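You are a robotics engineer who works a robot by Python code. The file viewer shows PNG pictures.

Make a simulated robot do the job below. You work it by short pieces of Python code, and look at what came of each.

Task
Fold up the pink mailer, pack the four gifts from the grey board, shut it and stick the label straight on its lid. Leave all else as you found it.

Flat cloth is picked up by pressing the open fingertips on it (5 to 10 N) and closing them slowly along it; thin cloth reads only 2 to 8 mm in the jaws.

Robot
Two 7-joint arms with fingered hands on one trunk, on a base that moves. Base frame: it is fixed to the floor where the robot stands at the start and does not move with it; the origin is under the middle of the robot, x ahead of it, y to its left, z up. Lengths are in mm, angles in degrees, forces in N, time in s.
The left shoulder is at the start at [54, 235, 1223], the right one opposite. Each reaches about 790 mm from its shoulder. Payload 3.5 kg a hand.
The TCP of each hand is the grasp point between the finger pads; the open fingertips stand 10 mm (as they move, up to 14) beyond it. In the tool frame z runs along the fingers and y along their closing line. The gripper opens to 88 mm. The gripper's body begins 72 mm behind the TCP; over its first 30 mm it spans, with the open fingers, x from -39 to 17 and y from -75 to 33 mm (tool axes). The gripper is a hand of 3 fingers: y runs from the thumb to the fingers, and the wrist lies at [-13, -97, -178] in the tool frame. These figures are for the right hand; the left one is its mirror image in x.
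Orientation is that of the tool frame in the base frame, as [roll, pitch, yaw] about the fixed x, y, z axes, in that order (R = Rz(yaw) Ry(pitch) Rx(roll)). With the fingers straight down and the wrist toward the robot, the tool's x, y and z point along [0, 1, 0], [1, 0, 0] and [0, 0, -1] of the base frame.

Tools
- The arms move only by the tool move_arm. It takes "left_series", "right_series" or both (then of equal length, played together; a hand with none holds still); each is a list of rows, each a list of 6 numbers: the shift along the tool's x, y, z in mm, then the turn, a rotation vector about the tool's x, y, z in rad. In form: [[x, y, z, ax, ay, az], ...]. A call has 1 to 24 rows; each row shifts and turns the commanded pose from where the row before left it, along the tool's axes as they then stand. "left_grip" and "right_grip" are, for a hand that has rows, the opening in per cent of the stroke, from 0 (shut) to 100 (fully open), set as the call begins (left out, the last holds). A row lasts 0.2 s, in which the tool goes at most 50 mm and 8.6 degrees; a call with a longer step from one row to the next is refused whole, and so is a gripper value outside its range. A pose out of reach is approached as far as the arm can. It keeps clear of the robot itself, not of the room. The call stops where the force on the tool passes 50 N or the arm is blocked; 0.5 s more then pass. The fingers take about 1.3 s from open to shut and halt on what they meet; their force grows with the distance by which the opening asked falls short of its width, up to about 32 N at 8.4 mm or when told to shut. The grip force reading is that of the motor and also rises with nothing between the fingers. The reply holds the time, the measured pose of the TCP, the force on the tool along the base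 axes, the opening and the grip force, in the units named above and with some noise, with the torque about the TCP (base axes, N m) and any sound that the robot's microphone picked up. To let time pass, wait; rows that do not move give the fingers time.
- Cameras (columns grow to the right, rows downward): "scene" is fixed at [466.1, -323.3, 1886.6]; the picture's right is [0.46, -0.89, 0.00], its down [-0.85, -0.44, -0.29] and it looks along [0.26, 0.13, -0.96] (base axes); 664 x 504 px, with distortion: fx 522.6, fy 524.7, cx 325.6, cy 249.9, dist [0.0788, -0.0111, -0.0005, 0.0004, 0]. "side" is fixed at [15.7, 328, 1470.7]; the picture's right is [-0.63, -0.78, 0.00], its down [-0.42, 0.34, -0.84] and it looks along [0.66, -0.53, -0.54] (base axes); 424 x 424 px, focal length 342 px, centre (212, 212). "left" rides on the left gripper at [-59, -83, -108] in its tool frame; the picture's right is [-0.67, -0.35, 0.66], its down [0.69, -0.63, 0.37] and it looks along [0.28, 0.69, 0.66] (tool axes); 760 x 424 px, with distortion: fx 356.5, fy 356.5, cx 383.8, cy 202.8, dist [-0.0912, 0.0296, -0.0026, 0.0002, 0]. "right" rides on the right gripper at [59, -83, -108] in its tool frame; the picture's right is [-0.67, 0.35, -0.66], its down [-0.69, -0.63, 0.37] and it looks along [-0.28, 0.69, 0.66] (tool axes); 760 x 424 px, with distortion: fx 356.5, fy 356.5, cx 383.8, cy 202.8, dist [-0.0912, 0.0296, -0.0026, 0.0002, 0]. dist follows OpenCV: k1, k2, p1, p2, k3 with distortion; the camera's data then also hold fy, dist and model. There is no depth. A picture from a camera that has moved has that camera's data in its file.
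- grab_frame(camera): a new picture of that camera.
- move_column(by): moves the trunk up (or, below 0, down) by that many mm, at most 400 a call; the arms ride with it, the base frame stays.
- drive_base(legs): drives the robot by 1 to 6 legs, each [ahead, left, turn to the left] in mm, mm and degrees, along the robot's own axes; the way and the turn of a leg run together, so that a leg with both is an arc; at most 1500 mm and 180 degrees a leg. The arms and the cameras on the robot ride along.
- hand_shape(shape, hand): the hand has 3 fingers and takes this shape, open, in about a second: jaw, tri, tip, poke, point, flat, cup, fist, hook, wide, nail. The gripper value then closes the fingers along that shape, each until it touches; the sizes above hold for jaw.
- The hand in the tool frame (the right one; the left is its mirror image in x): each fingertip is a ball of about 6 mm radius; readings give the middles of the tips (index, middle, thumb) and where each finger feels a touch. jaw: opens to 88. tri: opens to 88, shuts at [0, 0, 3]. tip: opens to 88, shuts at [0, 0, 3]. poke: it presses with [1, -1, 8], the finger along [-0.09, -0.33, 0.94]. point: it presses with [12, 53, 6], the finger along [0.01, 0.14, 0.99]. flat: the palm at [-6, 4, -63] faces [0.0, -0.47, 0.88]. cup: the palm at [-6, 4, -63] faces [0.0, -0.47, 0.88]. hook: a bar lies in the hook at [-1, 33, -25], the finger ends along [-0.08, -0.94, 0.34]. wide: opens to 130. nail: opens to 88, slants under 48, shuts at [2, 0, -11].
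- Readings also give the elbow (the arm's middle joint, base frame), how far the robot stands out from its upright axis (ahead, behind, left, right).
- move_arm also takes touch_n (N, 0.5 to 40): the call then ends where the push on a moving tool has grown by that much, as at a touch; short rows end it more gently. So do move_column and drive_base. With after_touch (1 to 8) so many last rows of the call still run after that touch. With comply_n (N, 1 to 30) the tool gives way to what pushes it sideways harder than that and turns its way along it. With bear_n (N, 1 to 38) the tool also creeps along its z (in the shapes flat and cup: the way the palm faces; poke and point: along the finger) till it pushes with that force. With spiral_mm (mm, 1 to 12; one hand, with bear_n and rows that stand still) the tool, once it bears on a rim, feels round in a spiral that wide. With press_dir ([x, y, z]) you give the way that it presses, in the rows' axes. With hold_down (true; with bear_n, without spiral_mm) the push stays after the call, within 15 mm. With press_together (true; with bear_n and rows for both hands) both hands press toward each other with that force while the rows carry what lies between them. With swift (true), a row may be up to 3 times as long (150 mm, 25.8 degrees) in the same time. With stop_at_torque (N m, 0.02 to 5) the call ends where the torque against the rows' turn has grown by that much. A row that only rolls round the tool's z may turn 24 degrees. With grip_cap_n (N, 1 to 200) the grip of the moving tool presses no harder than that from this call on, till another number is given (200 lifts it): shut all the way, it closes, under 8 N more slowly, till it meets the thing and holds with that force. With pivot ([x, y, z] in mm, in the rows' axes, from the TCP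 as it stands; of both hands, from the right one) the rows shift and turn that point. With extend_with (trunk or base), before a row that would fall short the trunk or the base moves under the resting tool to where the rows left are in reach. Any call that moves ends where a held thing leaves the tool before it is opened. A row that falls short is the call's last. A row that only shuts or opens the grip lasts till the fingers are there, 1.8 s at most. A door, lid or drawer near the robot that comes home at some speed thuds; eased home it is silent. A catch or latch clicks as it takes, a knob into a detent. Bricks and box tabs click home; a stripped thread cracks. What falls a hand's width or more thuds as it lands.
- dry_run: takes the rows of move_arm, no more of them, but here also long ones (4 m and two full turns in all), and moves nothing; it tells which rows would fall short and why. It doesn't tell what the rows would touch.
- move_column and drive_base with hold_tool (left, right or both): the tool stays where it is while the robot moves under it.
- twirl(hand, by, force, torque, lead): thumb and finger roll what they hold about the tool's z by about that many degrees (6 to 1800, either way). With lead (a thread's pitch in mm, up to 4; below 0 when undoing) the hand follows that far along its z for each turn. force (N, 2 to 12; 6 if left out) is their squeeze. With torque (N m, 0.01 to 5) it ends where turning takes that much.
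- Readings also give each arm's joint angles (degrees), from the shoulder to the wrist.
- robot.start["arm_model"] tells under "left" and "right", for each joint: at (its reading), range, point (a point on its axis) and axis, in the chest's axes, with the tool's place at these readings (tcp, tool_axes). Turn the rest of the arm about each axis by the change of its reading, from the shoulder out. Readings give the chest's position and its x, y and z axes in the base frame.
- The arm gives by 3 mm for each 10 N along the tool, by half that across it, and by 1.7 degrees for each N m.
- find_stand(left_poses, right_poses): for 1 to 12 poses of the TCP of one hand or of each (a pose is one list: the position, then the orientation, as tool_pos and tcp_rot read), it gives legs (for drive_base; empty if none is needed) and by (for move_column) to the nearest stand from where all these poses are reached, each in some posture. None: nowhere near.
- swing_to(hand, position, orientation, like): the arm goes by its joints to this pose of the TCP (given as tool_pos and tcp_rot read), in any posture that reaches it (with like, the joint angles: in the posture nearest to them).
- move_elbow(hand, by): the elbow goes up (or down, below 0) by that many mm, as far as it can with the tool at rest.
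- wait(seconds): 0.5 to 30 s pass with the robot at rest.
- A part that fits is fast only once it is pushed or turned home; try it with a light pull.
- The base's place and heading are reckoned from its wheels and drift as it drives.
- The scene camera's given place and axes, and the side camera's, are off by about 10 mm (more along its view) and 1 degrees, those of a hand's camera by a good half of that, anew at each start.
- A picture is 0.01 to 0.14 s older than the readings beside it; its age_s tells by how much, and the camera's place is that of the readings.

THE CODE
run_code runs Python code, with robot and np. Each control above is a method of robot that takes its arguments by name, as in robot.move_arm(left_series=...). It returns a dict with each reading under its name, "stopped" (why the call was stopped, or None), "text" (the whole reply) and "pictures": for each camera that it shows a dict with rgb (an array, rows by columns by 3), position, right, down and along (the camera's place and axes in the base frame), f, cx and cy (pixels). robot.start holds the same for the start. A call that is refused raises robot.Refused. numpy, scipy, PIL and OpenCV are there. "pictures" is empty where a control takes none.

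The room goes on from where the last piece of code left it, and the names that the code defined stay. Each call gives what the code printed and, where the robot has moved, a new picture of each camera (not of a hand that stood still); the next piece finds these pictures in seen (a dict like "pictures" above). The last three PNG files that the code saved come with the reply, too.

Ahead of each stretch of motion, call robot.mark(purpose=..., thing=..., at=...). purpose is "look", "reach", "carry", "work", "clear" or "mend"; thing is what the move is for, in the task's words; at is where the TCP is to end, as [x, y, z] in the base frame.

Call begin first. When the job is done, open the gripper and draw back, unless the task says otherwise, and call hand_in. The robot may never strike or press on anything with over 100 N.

Request:
begin()

```text
The code runs in /workdir/runs/start0.
t: 0.0
left_tool_pos: [553.5, -30.1, 1104.5]
left_tcp_rot: [-179.9, -0.1, 90.1]
left_contact_force: [0.4, -0.9, 0.2]
left_moment: [0.06, 0.0, -0.03]
left_gripper_width: 87.7
left_finger_force: 0.0
left_shape: jaw
left_fingertips: [[-5.0, 49.3, 2.2], [8.7, 50.3, 3.1], [0.9, -49.7, 1.2]]
left_joint angles: [80.9, 17.6, -44.0, 83.3, 80.4, -125.4, 105.3]
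left_elbow: [350.7, 226.0, 1167.1]
right_tool_pos: [260.2, -391.7, 956.0]
right_tcp_rot: [-179.9, 0.0, 90.0]
right_contact_force: [-0.3, 0.8, 0.0]
right_moment: [-0.02, 0.0, 0.01]
right_gripper_width: 87.4
right_finger_force: 0.0
right_shape: jaw
right_fingertips: [[5.3, 48.8, 3.1], [-8.5, 51.0, 2.6], [0.0, -49.4, 1.2]]
right_joint angles: [-65.5, 82.2, 38.6, 144.0, 54.3, -47.2, 64.0]
right_elbow: [-73.1, -524.1, 1247.5]
trunk travel left (down, up): [-286.0, 169.0]
robot x, y, heading: [1.3, 3.6, -0.2]
stands out: [618.0, 230.0, 306.0, 593.0]
chest position: [-5.7, -1.9, 1210.0]
chest axes: [[0.9969, 0.0001, -0.0788], [0.0, 1.0, 0.0016], [0.0788, -0.0016, 0.9969]]
at 0 s; pictures: scene, right, left, side
```

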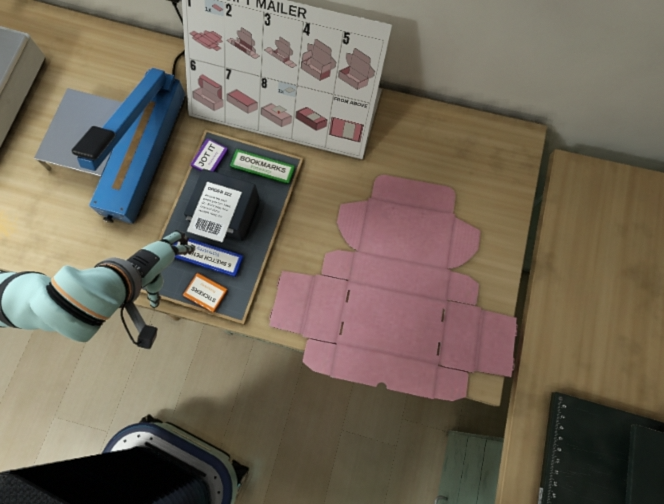

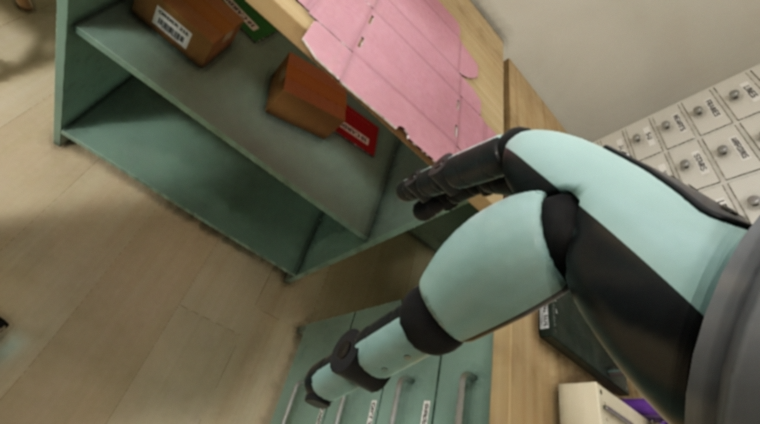

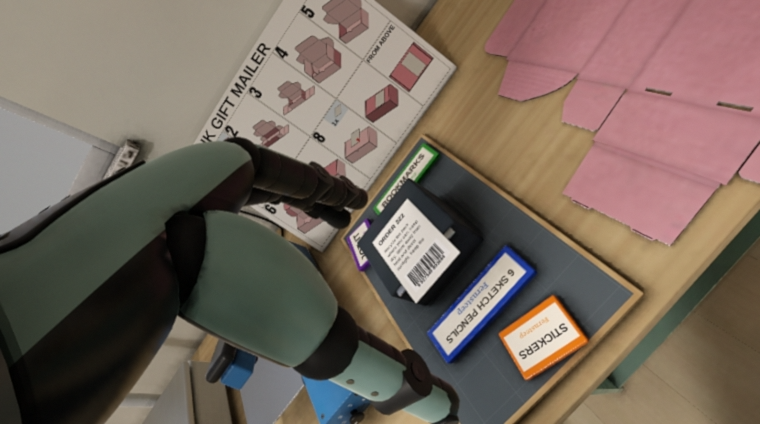

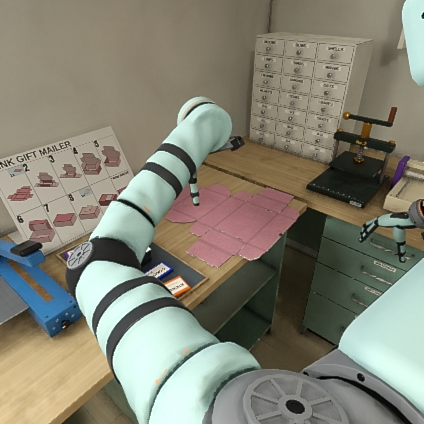

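```python
import cv2, os, json
from PIL import Image
print(robot.start.keys())
for k,v in robot.start['pictures'].items():
    print(k, {kk:(vv if kk!='rgb' else vv.shape) for kk,vv in v.items()})
print(robot.start['arm_model'])
def save(img,name): Image.fromarray(img).save(name)
def crop(img,x0,y0,x1,y1,s,name):
    c=cv2.resize(img[y0:y1,x0:x1],None,fx=s,fy=s,interpolation=cv2.INTER_CUBIC); save(c,name); return c
P0=robot.start['pictures']
crop(P0['scene']['rgb'],170,0,400,170,5,'a.png')
crop(P0['scene']['rgb'],250,160,540,420,4,'b.png')
crop(P0['left']['rgb'],190,0,480,260,4,'c.png')
print([m for m in dir(robot) if not m.startswith('_')])
```

```text
dict_keys(['stopped', 'text', 't', 'left_tool_pos', 'left_tcp_rot', 'left_contact_force', 'left_moment', 'left_gripper_width', 'left_finger_force', 'left_shape', 'left_fingertips', 'left_joint angles', 'left_elbow', 'right_tool_pos', 'right_tcp_rot', 'right_contact_force', 'right_moment', 'right_gripper_width', 'right_finger_force', 'right_shape', 'right_fingertips', 'right_joint angles', 'right_elbow', 'trunk travel left (down, up)', 'robot x, y, heading', 'stands out', 'chest position', 'chest axes', 'pictures', 'arm_model'])
scene {'position': array([ 466.1, -323.3, 1886.6]), 'right': array([ 0.455 , -0.8905,  0.    ]), 'down': array([-0.8526, -0.4357, -0.2886]), 'along': array([ 0.257 ,  0.1313, -0.9575]), 'f': 522.6, 'cx': 325.6, 'cy': 249.9, 'fy': 524.7, 'dist': array([ 0.0788, -0.0111, -0.0005,  0.0004,  0.    ]), 'model': 'radial', 'age_s': 0.023, 'rgb': (504, 664, 3)}
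right {'position': array([ 176. , -332.4, 1064.3]), 'right': array([ 0.3517, -0.6696,  0.6541]), 'down': array([-0.6284, -0.6869, -0.3652]), 'along': array([ 0.6939, -0.2826, -0.6624]), 'f': 356.5, 'cx': 383.8, 'cy': 202.8, 'fy': 356.5, 'dist': array([-0.0912,  0.0296, -0.0026,  0.0002,  0.    ]), 'model': 'radial', 'age_s': 0.029, 'rgb': (424, 760, 3)}
left {'position': array([ 471.4,  -86.6, 1210.4]), 'right': array([-0.3493, -0.6702, -0.6549]), 'down': array([-0.6312,  0.6848, -0.3642]), 'along': array([ 0.6925,  0.2861, -0.6622]), 'f': 356.5, 'cx': 383.8, 'cy': 202.8, 'fy': 356.5, 'dist': array([-0.0912,  0.0296, -0.0026,  0.0002,  0.    ]), 'model': 'radial', 'age_s': 0.027, 'rgb': (424, 760, 3)}
side {'position': array([  15.7,  328. , 1470.7]), 'right': array([-0.6256, -0.7802,  0.    ]), 'down': array([-0.423 ,  0.3391, -0.8403]), 'along': array([ 0.6556, -0.5257, -0.5421]), 'f': 341.7, 'cx': 212.0, 'cy': 212.0, 'age_s': 0.044, 'rgb': (424, 424, 3)}
{'left': {'at': [80.89, 17.64, -44.02, 83.3, 80.42, -125.38, 105.32], 'range': [[-66.0, 170.0], [-23.0, 147.0], [-147.0, 147.0], [2.0, 144.0], [-164.0, 164.0], [-164.0, 164.0], [-172.0, 172.0]], 'point': [[37.8, 175.0, 0.8], [57.5, 237.4, 16.7], [146.7, 242.3, 3.4], [358.3, 228.5, -13.9], [407.5, 154.3, 21.7], [452.8, -12.9, 109.8], [489.2, -13.0, 68.7]], 'axis': [[0.0004, -0.9558, -0.294], [0.1567, -0.2903, 0.944], [-0.9876, -0.054, 0.1473], [-0.1029, -0.4854, -0.8682], [-0.2328, 0.8604, -0.4534], [-0.957, 0.2276, -0.1798], [-0.663, 0.0012, 0.7486]], 'slides': [False, False, False, False, False, False, False], 'tcp': [563.4, -25.9, -59.8], 'tool_axes': [[-0.0008, 1.0, -0.0023], [0.9969, 0.0009, 0.0789], [0.0789, -0.0022, -0.9969]]}, 'right': {'at': [-65.53, 82.16, 38.61, 144.02, 54.26, -47.22, 64.04], 'range': [[-66.0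, 170.0], [-23.0, 147.0], [-147.0, 147.0], [2.0, 144.0], [-164.0, 164.0], [-164.0, 164.0], [-172.0, 172.0]], 'point': [[37.8, -171.0, 1.3], [19.6, -235.0, 12.6], [-15.2, -317.8, 21.7], [-72.2, -522.5, 32.2], [14.5, -500.6, -2.6], [170.9, -401.3, -61.4], [207.4, -401.3, -102.5]], 'axis': [[-0.0006, -0.9549, 0.2971], [-0.4157, 0.2704, 0.8684], [-0.3854, -0.9172, 0.1011], [0.3843, -0.0599, 0.9213], [0.8047, 0.5108, -0.3025], [0.9149, -0.3776, 0.1428], [0.6631, -0.0012, -0.7486]], 'slides': [False, False, False, False, False, False, False], 'tcp': [281.5, -388.9, -231.0], 'tool_axes': [[-0.0011, 1.0, -0.0026], [0.9969, 0.0013, 0.0791], [0.0791, -0.0025, -0.9969]]}}
['Refused', 'start']
at 0 s; pictures: a.png, b.png, c.png
```

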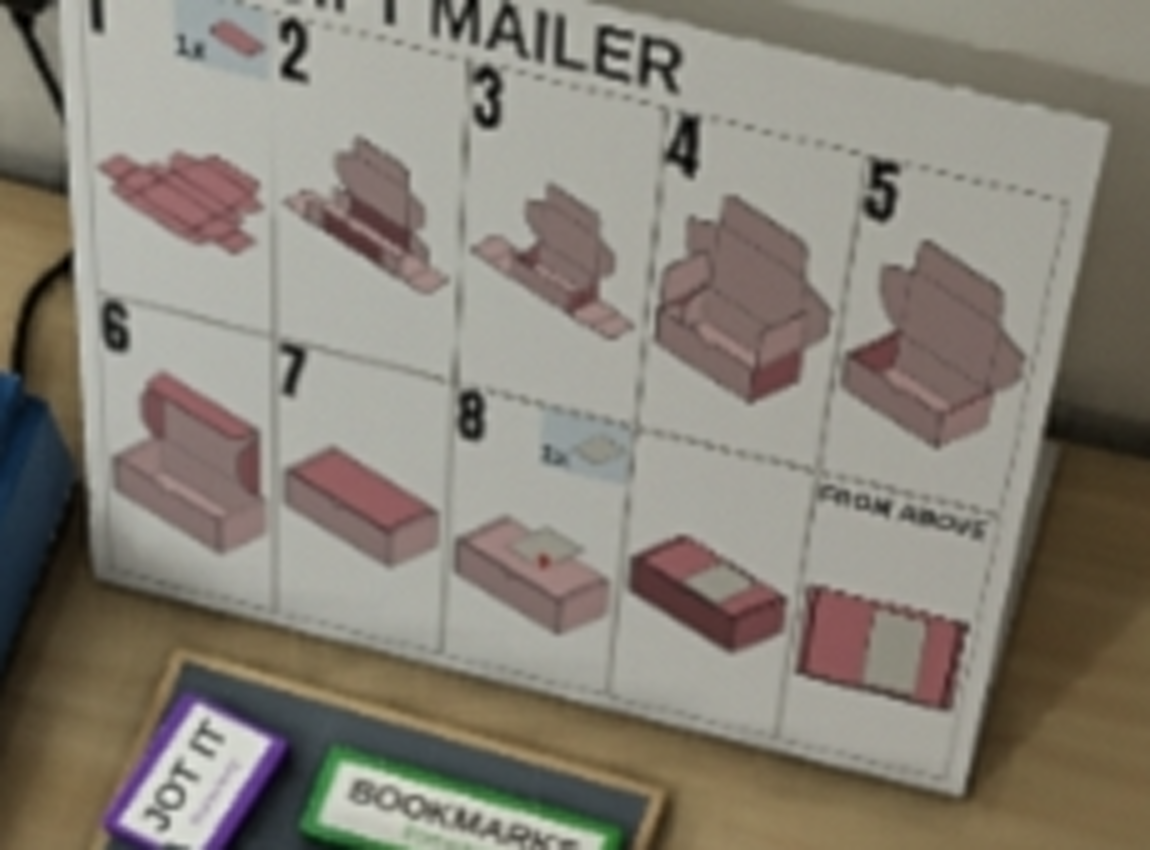

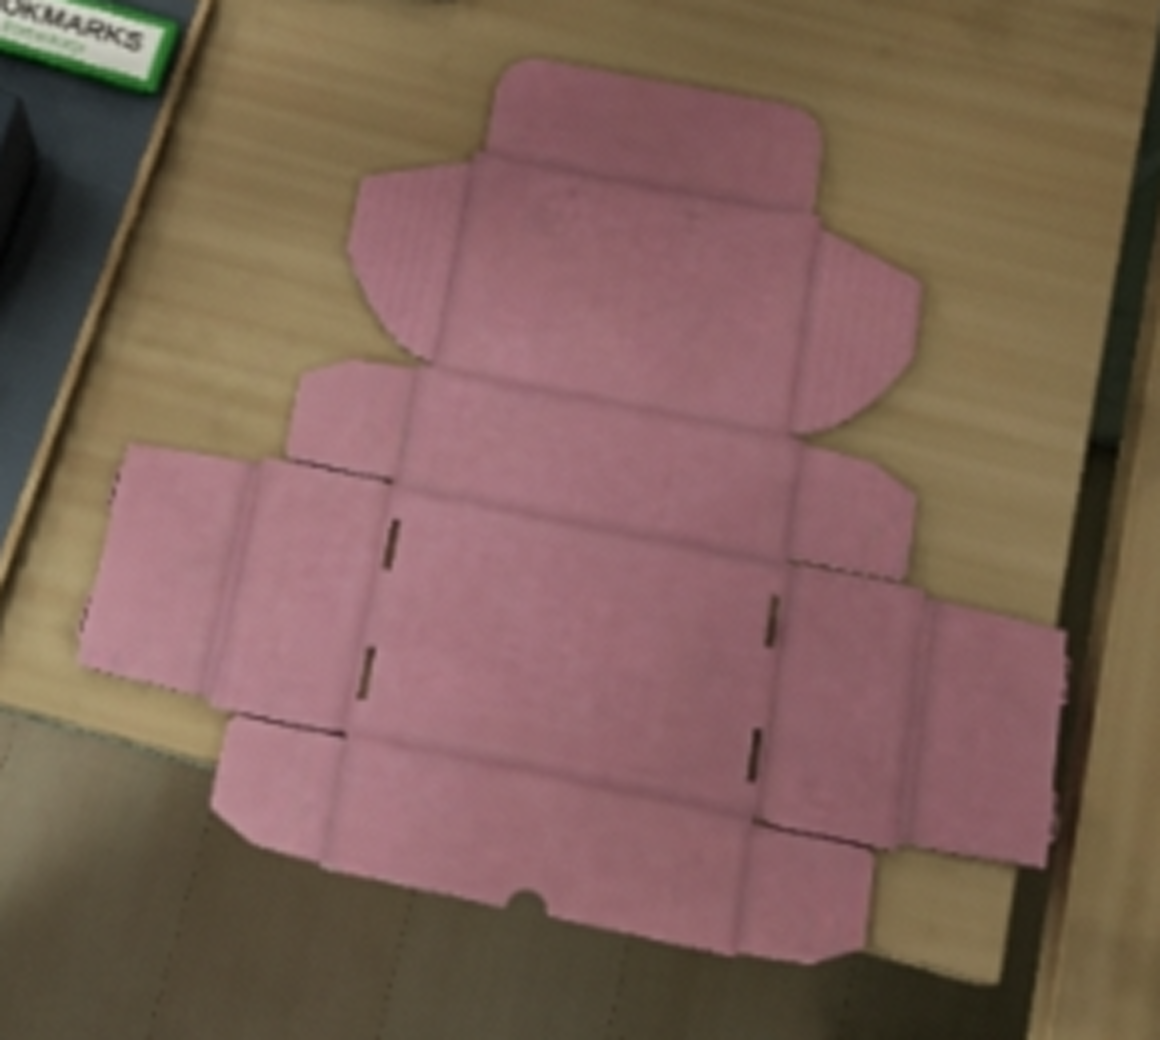

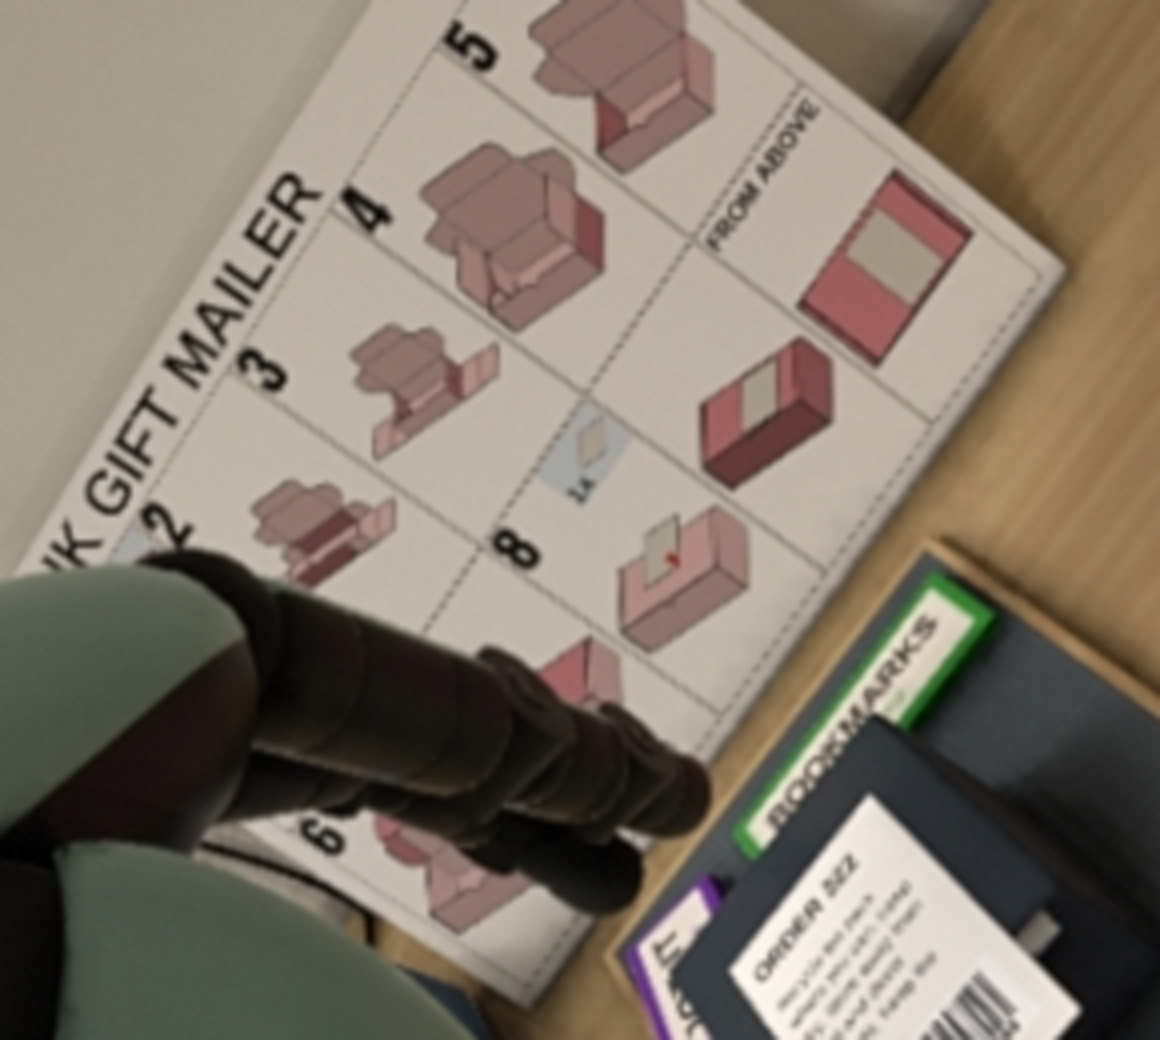

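```python
from scipy.spatial.transform import Rotation as Rot
from scipy.optimize import least_squares
def KD(c):
    K=np.array([[c['f'],0,c['cx']],[0,c.get('fy',c['f']),c['cy']],[0,0,1.]])
    D=np.array(c.get('dist',np.zeros(5)),float); return K,D
def camR(c): return np.array([c['right'],c['down'],c['along']],float)
def proj(c,P):
    P=np.atleast_2d(np.array(P,float)); K,D=KD(c)
    Q=(P-c['position'])@camR(c).T
    uv,_=cv2.projectPoints(Q.reshape(-1,1,3),np.zeros(3),np.zeros(3),K,D); return uv.reshape(-1,2)
def ray(c,uv):
    K,D=KD(c); uv=np.atleast_2d(np.array(uv,float))
    n=cv2.undistortPointsIter(uv.reshape(-1,1,2),K,D,None,None,(cv2.TERM_CRITERIA_COUNT|cv2.TERM_CRITERIA_EPS,50,1e-9)).reshape(-1,2)
    d=np.c_[n,np.ones(len(n))]@camR(c); return d/np.linalg.norm(d,axis=1)[:,None]
def onz(c,uv,z):
    d=ray(c,uv); t=(z-c['position'][2])/d[:,2]; return c['position']+d*t[:,None]
def tri(obs):
    A=np.zeros((3,3));b=np.zeros(3)
    for c,uv in obs:
        d=ray(c,uv)[0]; M=np.eye(3)-np.outer(d,d); A+=M; b+=M@c['position']
    p=np.linalg.solve(A,b); return p,[np.round(proj(c,p)[0]-uv,1) for c,uv in obs]
def avg(cam,n=8):
    fr=[]
    for i in range(n):
        r=robot.grab_frame(camera=cam); c=r['pictures'][cam]; fr.append(c['rgb'].astype(float))
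    c=dict(c); c['rgb']=np.clip(np.mean(fr,0),0,255).astype(np.uint8); return c
A0={k:avg(k) for k in ['scene','side','left','right']}
r=robot.grab_frame(camera='scene'); print(r['text'])
def gcrop(img,x0,y0,x1,y1,s,name,step=10,pts=None):
    c=cv2.resize(img[y0:y1,x0:x1],None,fx=s,fy=s,interpolation=cv2.INTER_CUBIC).copy()
    for x in range((x0//step+1)*step,x1,step):
        X=int((x-x0+.5)*s); cv2.line(c,(X,0),(X,8),(255,255,0),1)
        if x%(2*step)==0: cv2.putText(c,str(x),(X-12,20),0,0.4,(255,255,0),1)
    for y in range((y0//step+1)*step,y1,step):
        Y=int((y-y0+.5)*s); cv2.line(c,(0,Y),(8,Y),(255,255,0),1)
        if y%(2*step)==0: cv2.putText(c,str(y),(10,Y+4),0,0.4,(255,255,0),1)
    if pts is not None:
        for p in pts: cv2.circle(c,(int((p[0]-x0+.5)*s),int((p[1]-y0+.5)*s)),3,(0,255,0),1)
    save(c,name); return c
gcrop(A0['side']['rgb'],140,160,320,300,6,'a.png')
gcrop(A0['left']['rgb'],470,0,760,260,4,'b.png')
gcrop(A0['right']['rgb'],280,0,520,180,5,'c.png')
```

```text
taken
at 0 s; pictures: a.png, b.png, c.png
```

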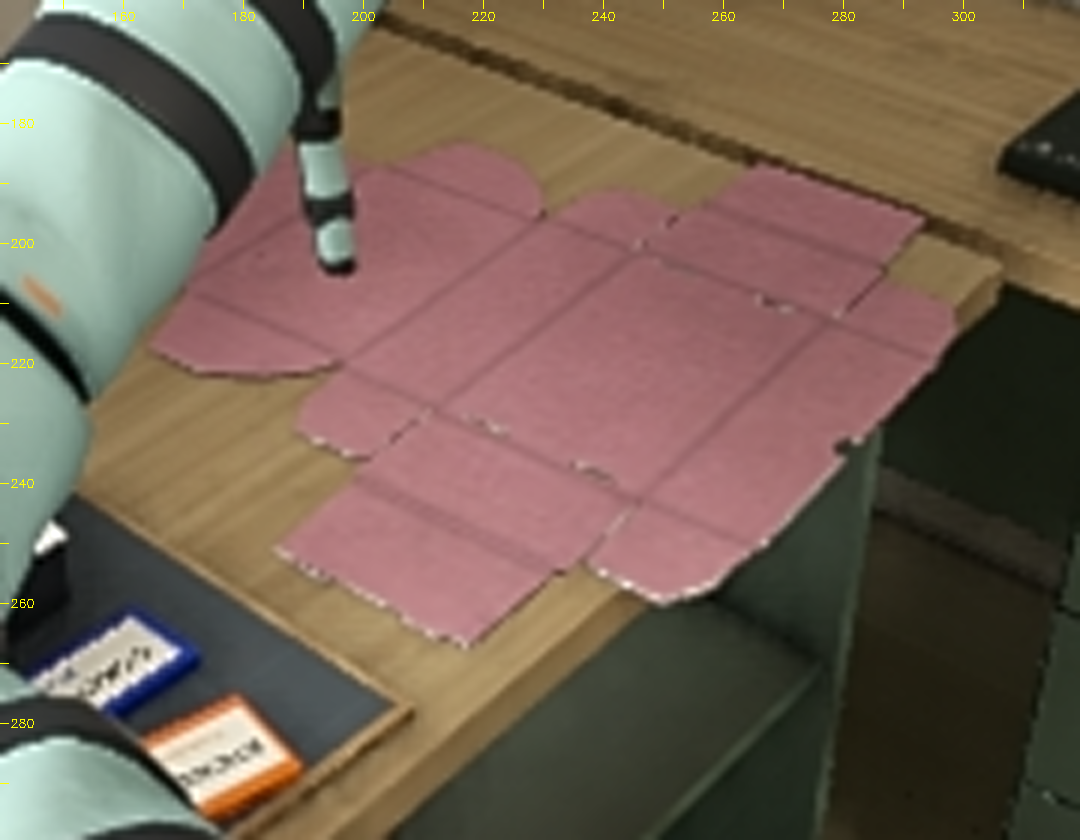

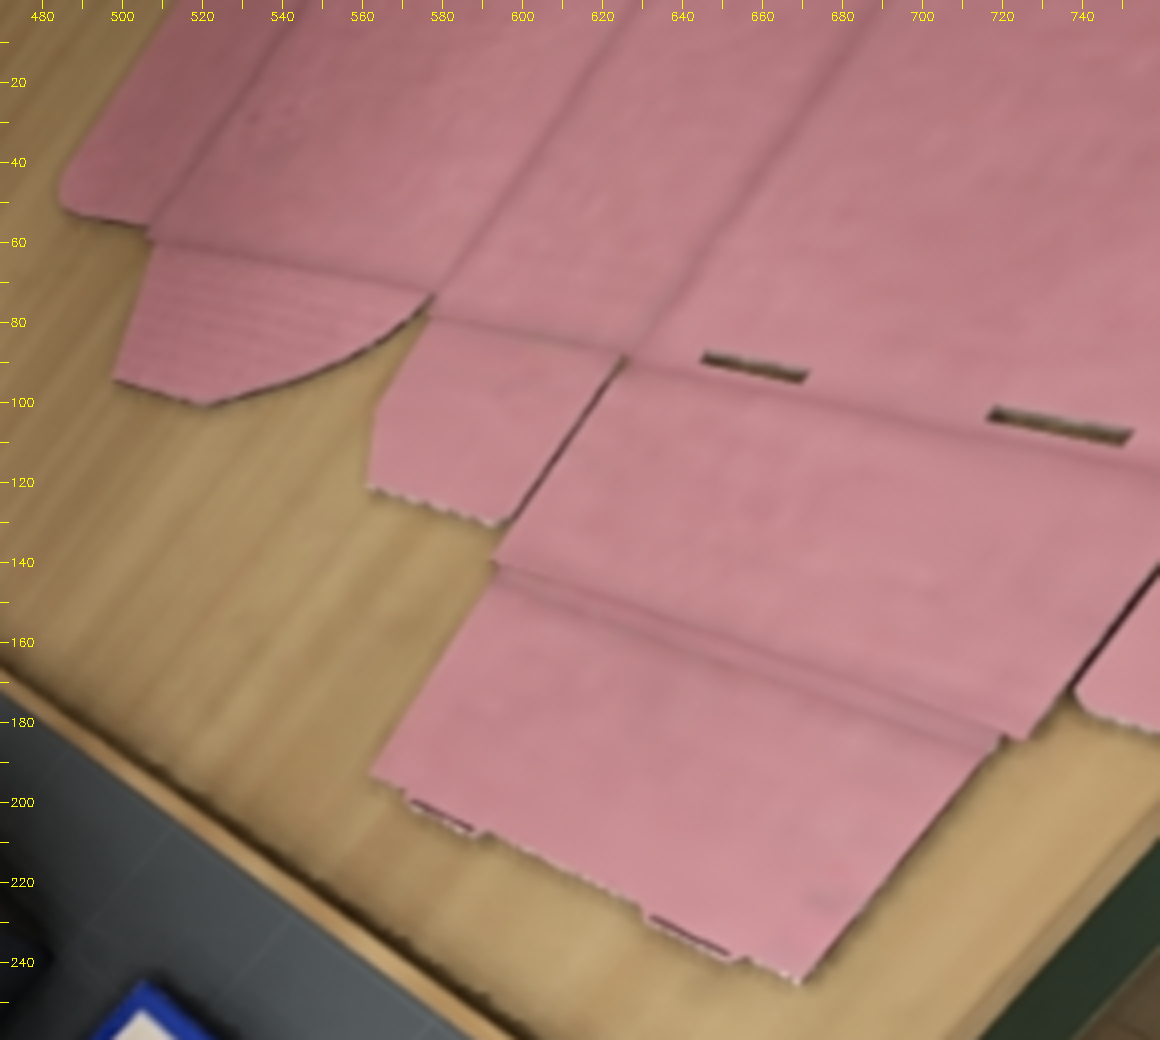

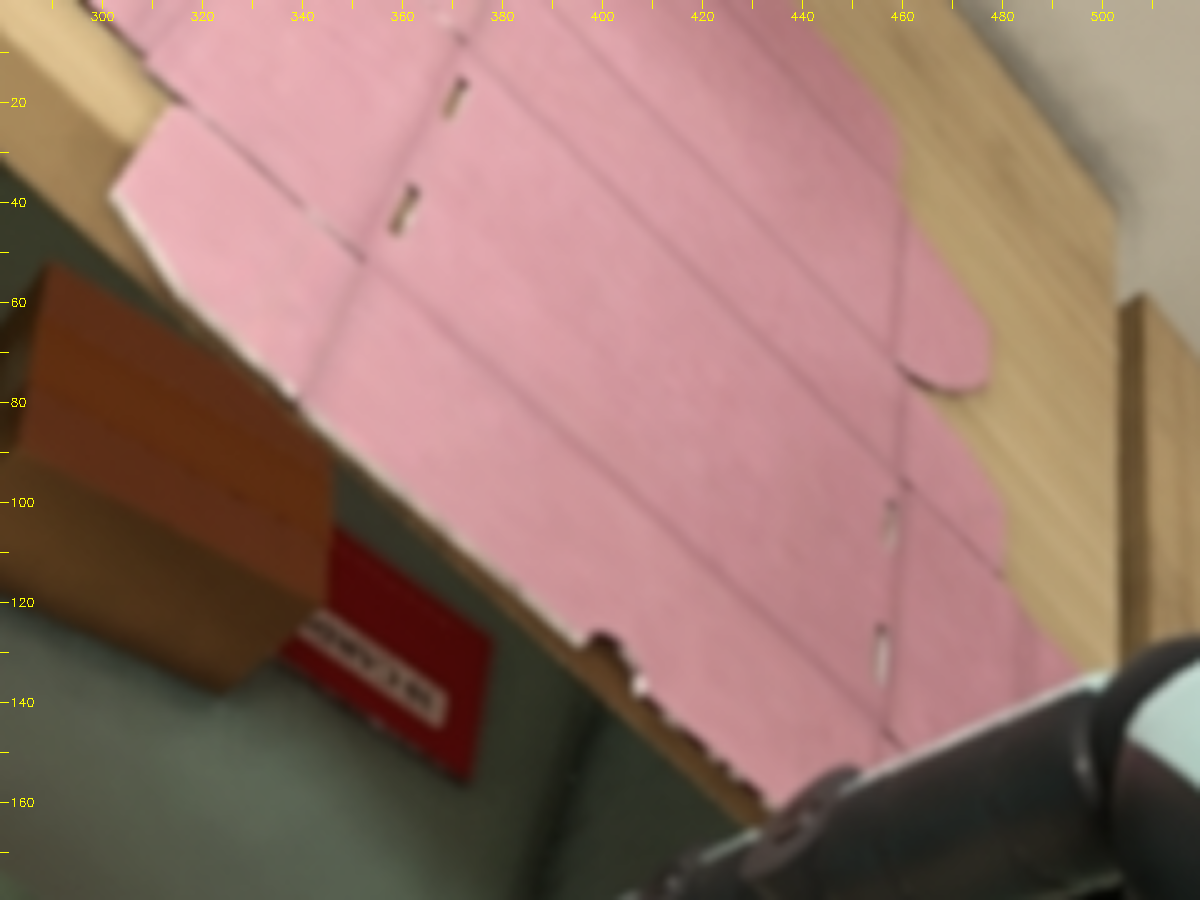

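```python
gcrop(A0['scene']['rgb'],262,240,402,400,7,'a.png')
gcrop(A0['scene']['rgb'],390,260,530,415,7,'b.png')
gcrop(A0['scene']['rgb'],325,165,490,290,7,'c.png')
```

```text
at 0 s; pictures: a.png, b.png, c.png
```

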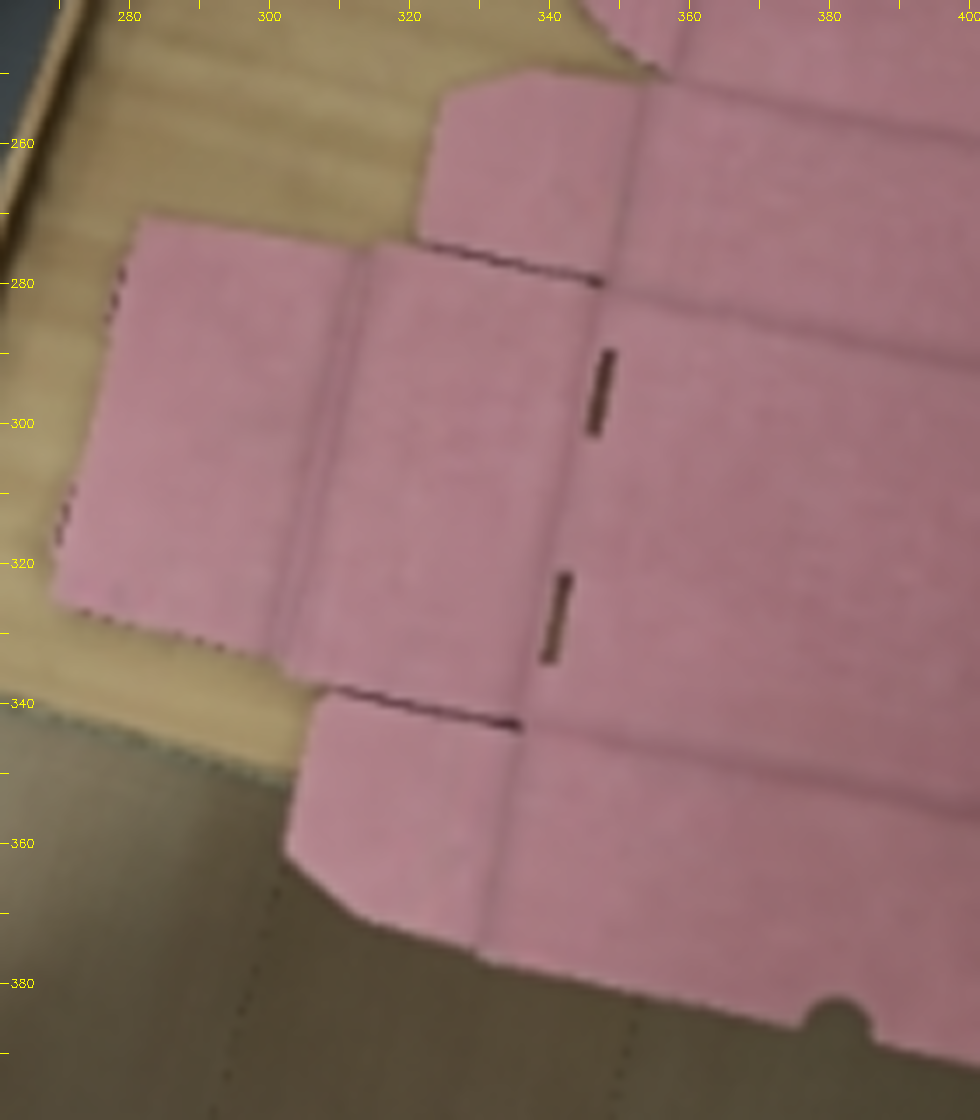

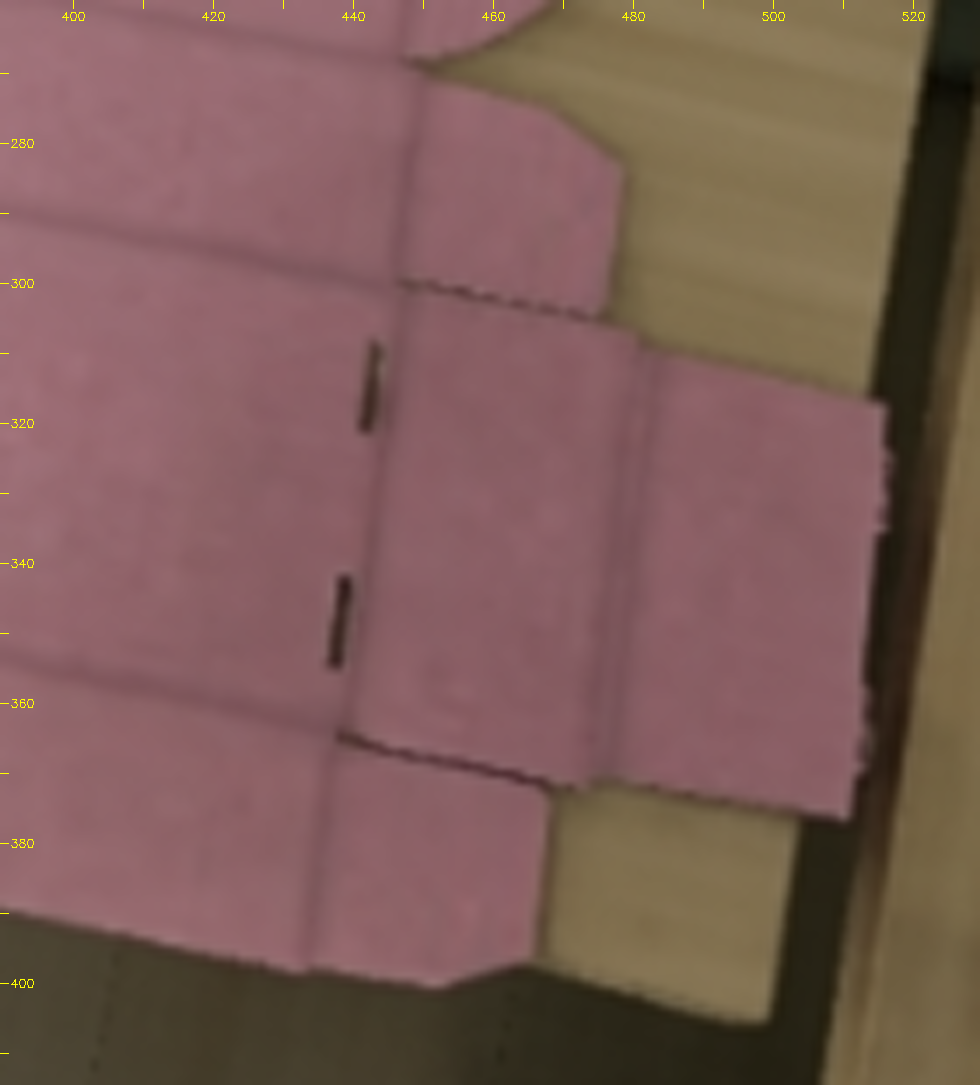

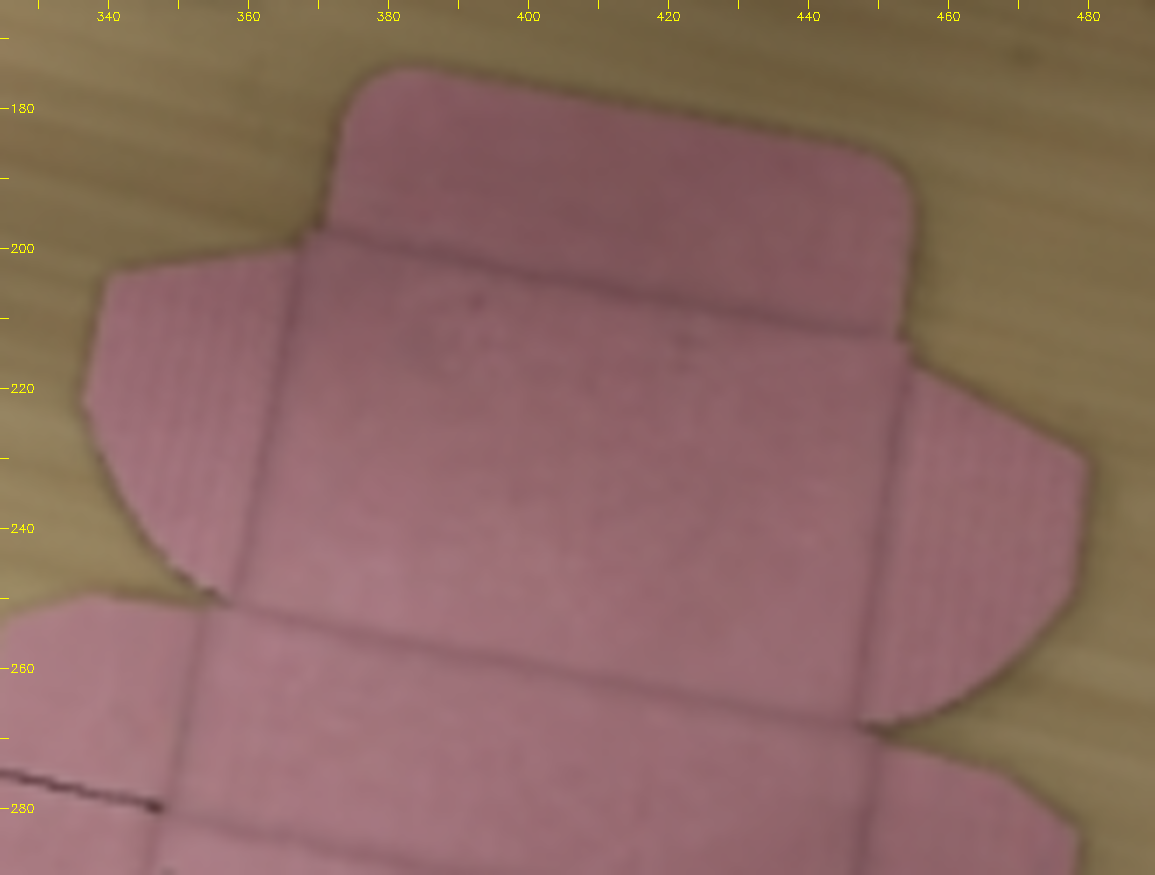

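```python
def cv_(x0,y0,s,d): return {k:np.array([x0+v[0]/s-.5,y0+v[1]/s-.5]) for k,v in d.items()}
obs={'scene':{**cv_(262,240,7,dict(sLB=(601,393),sLF=(557,618),cLB=(602,283),cLF=(520,726),iLB=(140,214),iLF=(53,602),eLF=(284,852),eLF2=(355,916),fL=(480,960),notch=(838,997),eLB=(418,238),eLB1=(443,92),eLB2=(530,68))),
 **cv_(390,260,7,dict(sRB=(371,386),sRF=(340,621),cRB=(402,285),cRF=(338,735),iRB=(887,404),iRF=(851,820),fR=(308,973))),
 **cv_(325,165,7,dict(wL=(107,274),wL2=(82,400),wR=(1090,460),wR2=(1075,590),hL=(228,603),hR=(862,725)))},
 'left':cv_(470,0,4,dict(sLB=(755,367),sLF=(1060,426),cLB=(627,357),iLB=(370,775),iLF=(801,985),wL=(114,380),wL2=(208,406),hL=(436,293),eLB1=(367,487))),
 'right':cv_(280,0,5,dict(sLB=(456,98),sLF=(404,210),sRB=(891,522),sRF=(881,654),cLF=(366,261),cRB=(905,484),cRF=(884,730),eLF=(110,193),fL=(300,405),hR=(897,360))),
 'side':cv_(140,160,6,dict(iLB=(274,550),iLF=(468,648),iRB=(760,163),iRF=(925,217),wL=(150,346),hL=(343,362),hR=(543,214),sLB=(487,425),sLF=(593,471),sRF=(775,303),cLF=(636,506),cLB=(432,409),cRB=(640,245)))}
for k in obs['scene']:
    o=[(A0[c],obs[c][k]) for c in obs if k in obs[c]]
    if len(o)>1:
        p,e=tri(o); print(k,np.round(p,1),e)
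def corr(c,x):
    # x: shift in camera axes (mm), rotation vector in camera axes
    R=camR(c); d=dict(c); d['position']=c['position']+x[:3]@R
    R2=Rot.from_rotvec(x[3:6]).as_matrix().T@R
    d['right'],d['down'],d['along']=R2; return d
names=list(obs['scene']); cams=['scene','side','left','right']
def res(x):
    r=[]; z=x[24]
    for i,cn in enumerate(cams):
        xx=x[6*i:6*i+6]; c=corr(A0[cn],xx)
        s=1 if i<2 else 0.55
        r+=list(xx[:3]/(np.array([6,6,12])*s))+list(xx[3:]/(np.radians(0.6)*s))
        for k,uv in obs[cn].items():
            j=names.index(k); r+=list((proj(c,[x[25+2*j],x[26+2*j],z])[0]-uv)/0.6)
    return np.array(r)
x0=np.r_[np.zeros(24),850,np.concatenate([onz(A0['scene'],obs['scene'][k],850)[0][:2] for k in names])]
sol=least_squares(res,x0,loss='soft_l1'); x=sol.x
print('z',x[24],sol.cost)
for i,cn in enumerate(cams): print(cn,np.round(x[6*i:6*i+3],1),np.round(np.degrees(x[6*i+3:6*i+6]),2))
for j,k in enumerate(names): print(k,np.round(x[25+2*j:27+2*j],1))
cov=np.linalg.inv(sol.jac.T@sol.jac); print(np.sqrt(np.diag(cov))[24:29])
```

```text
sLB [ 697.7 -266.9  810.9] [array([ 4.5, -3.4]), array([3.2, 0.3]), array([-4.7, -7.7]), array([2.8, 1.3])]
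sLF [ 631.4 -284.6  810.7] [array([ 4.3, -3.4]), array([3.3, 0.6]), array([-4.6, -7.5]), array([2.9, 1.3])]
cLB [ 720.1 -244.1  824.6] [array([-0.3, -3.4]), array([-0.3,  2.6]), array([ 2.3, -0. ])]
cLF [ 598.5 -288.1  808.3] [array([ 4. , -3.5]), array([-6.7, -6.9]), array([3.7, 0.6])]
iLB [ 677.9 -111.6  821.2] [array([ 0.4, -3.7]), array([-1.3,  4.2]), array([ 2.9, -0. ])]
iLF [ 566.  -143.4  817.2] [array([ 0.5, -4.6]), array([0.7, 5. ]), array([2.8, 0. ])]
eLF [ 526.6 -247.7  814.7] [array([3.7, 1.2]), array([-5.3, -5.4])]
fL [ 524.5 -310.1  815.9] [array([3. , 1.5]), array([-4. , -4.4])]
eLB1 [ 744.8 -178.   831.4] [array([-0.4, -1. ]), array([ 2.2, -0.3])]
sRB [ 739.  -461.6  811.8] [array([3.3, 2.5]), array([-3. , -3.9])]
sRF [ 680.2 -477.6  812.3] [array([ 3.7, -1.7]), array([-2.3, -7. ]), array([3.1, 1.7])]
cRB [ 777.9 -457.9  812.6] [array([ 4.7, -0.7]), array([-2.2, -7.5]), array([2.5, 2. ])]
cRF [ 642.3 -491.1  812.1] [array([2.7, 2.4]), array([-2.7, -3.7])]
iRB [ 803.8 -582.7  824.3] [array([-0.6, -2. ]), array([1.1, 0.2])]
iRF [ 691.  -615.   822.8] [array([-0.7, -2.6]), array([1.3, 0.2])]
wL [ 862.6 -155.   826.1] [array([-0.1, -2.3]), array([-2.5,  1.3]), array([2.4, 0.6])]
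wL2 [ 816.7 -169.5  829.2] [array([-0.1, -0.2]), array([ 0.4, -0.1])]
hL [ 786.  -234.1  824.3] [array([-0.3, -3.1]), array([-1.4,  2.5]), array([2.5, 0.1])]
hR [ 841.5 -432.4  814.1] [array([ 4.8, -0.6]), array([-1.5, -7.2]), array([2.2, 2.2])]
z 804.5599710255743 15.435731124412214
scene [ 2.  -4.4 -6.3] [0.31 0.66 0.69]
side [ 4.7 -4.6  1.9] [-0.53  0.14 -0.18]
left [ 1.3 -0.4 -0. ] [ 0.16 -0.09  0.19]
right [-4.1 -1.  -2.8] [ 0.38 -0.05 -0.41]
sLB [ 703.7 -269.3]
sLF [ 635.9 -287.2]
cLB [ 734.5 -255.7]
cLF [ 603.  -291.2]
iLB [ 690.1 -118.2]
iLF [ 573.2 -149. ]
eLF [ 538.9 -245.1]
eLF2 [ 532.5 -271.6]
fL [ 537.8 -309. ]
notch [ 574.  -406.4]
eLB [ 721.4 -198.4]
eLB1 [ 766.4 -184.1]
eLB2 [ 785.7 -205.5]
sRB [ 755.1 -465.2]
sRF [ 687.3 -483.2]
cRB [ 786.9 -463.2]
cRF [ 656.4 -495.3]
iRB [ 817.8 -603.4]
iRF [ 700.4 -634.6]
fR [ 591.7 -512.4]
wL [ 883.4 -164.4]
wL2 [ 840.5 -176.1]
wR [ 964.1 -467.8]
wR2 [ 922.3 -479.2]
hL [ 802.7 -246.2]
hR [ 852.8 -437.1]
[6.25834476 6.21576311 3.79792376 5.62723605 3.73669797]
at 0 s; pictures: none, as the robot has not moved
```

```python
CX={cn:x[6*i:6*i+6].copy() for i,cn in enumerate(cams)}
PT={k:x[25+2*j:27+2*j].copy() for j,k in enumerate(names)}
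ZT=x[24]
def C(cn,c): return corr(c,CX[cn])
ctr=np.mean([PT[k] for k in ['sLB','sLF','sRB','sRF']],0)
v=(PT['iLB']+PT['iLF']-PT['iRB']-PT['iRF']); v/=np.linalg.norm(v)
th=np.degrees(np.arctan2(v[1],v[0]))-90; print(ctr,th)
def frame(ctr,th,z):
    T=np.eye(4); T[:3,:3]=Rot.from_euler('z',th,degrees=True).as_matrix(); T[:3,3]=[ctr[0],ctr[1],z]; return T
B=frame(ctr,th,ZT)
def tf(T,P): P=np.array(P,float); return P@T[:3,:3].T+T[:3,3]
def itf(T,P): P=np.array(P,float); return (P-T[:3,3])@T[:3,:3]
for k in names: print(k,np.round(itf(B,np.r_[PT[k],ZT])[:2],1))
def top(c,T,xr,yr,z,s,name=None,step=20):
    xs=np.arange(xr[1],xr[0],-1/s); ys=np.arange(yr[1],yr[0],-1/s)
    Y,X=np.meshgrid(ys,xs); P=tf(T,np.stack([X,Y,np.full_like(X,z)],-1).reshape(-1,3))
    Q=(P-c['position'])@camR(c).T; K,D=KD(c)
    n=Q[:,:2]/np.maximum(Q[:,2:],1); r2=(n**2).sum(1); f=1+D[0]*r2+D[1]*r2**2
    u=n[:,0]*f+2*D[2]*n[:,0]*n[:,1]+D[3]*(r2+2*n[:,0]**2); w=n[:,1]*f+D[2]*(r2+2*n[:,1]**2)+2*D[3]*n[:,0]*n[:,1]
    u=u*K[0,0]+K[0,2]; w=w*K[1,1]+K[1,2]; u[(Q[:,2]<1)|(r2>3)]=-10
    im=cv2.remap(c['rgb'],u.reshape(X.shape).astype(np.float32),w.reshape(X.shape).astype(np.float32),cv2.INTER_CUBIC).copy()
    for xx in np.arange(np.ceil(xr[0]/step)*step,xr[1],step):
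        r_=int((xr[1]-xx)*s); cv2.line(im,(0,r_),(8,r_),(255,255,0),1); cv2.putText(im,str(int(xx)),(10,r_+4),0,0.35,(255,255,0),1)
    for yy in np.arange(np.ceil(yr[0]/step)*step,yr[1],step):
        c_=int((yr[1]-yy)*s); cv2.line(im,(c_,0),(c_,8),(255,255,0),1); cv2.putText(im,str(int(yy)),(c_-12,20),0,0.35,(255,255,0),1)
    if name: save(im,name)
    return im
top(C('scene',A0['scene']),B,(-160,320),(-290,290),0,2,'a.png')
top(C('scene',A0['scene']),np.eye(4),(200,1200),(-900,400),ZT,0.9,'b.png',50)
top(C('left',A0['left']),B,(-160,320),(20,600),0,2,'c.png')
```

```text
[ 695.48538272 -376.22648107] 14.71643380711194
sLB [ 35.1 101.3]
sLF [-35.  101.3]
cLB [ 68.4 106.6]
cLF [-67.9 105.8]
iLB [ 60.3 250.9]
iLF [-60.5 250.9]
eLF [-118.1  166.6]
eLF2 [-131.1  142.6]
fL [-135.4  105.1]
notch [-125.1    1.7]
eLB [ 70.3 165.4]
eLB1 [117.4 167.8]
eLB2 [130.6 142.2]
sRB [  35.1 -101.2]
sRF [ -35.1 -101.4]
cRB [  66.3 -107.3]
cRF [ -68.1 -105.2]
iRB [  60.6 -250.8]
iRF [ -60.8 -251.1]
fR [-135.  -105.3]
wL [235.6 157.1]
wL2 [191.1 156.8]
wR [ 236.5 -156.8]
wR2 [ 193.2 -157.2]
hL [136.8  98.6]
hR [136.7 -98.9]
at 0 s; pictures: a.png, b.png, c.png
```

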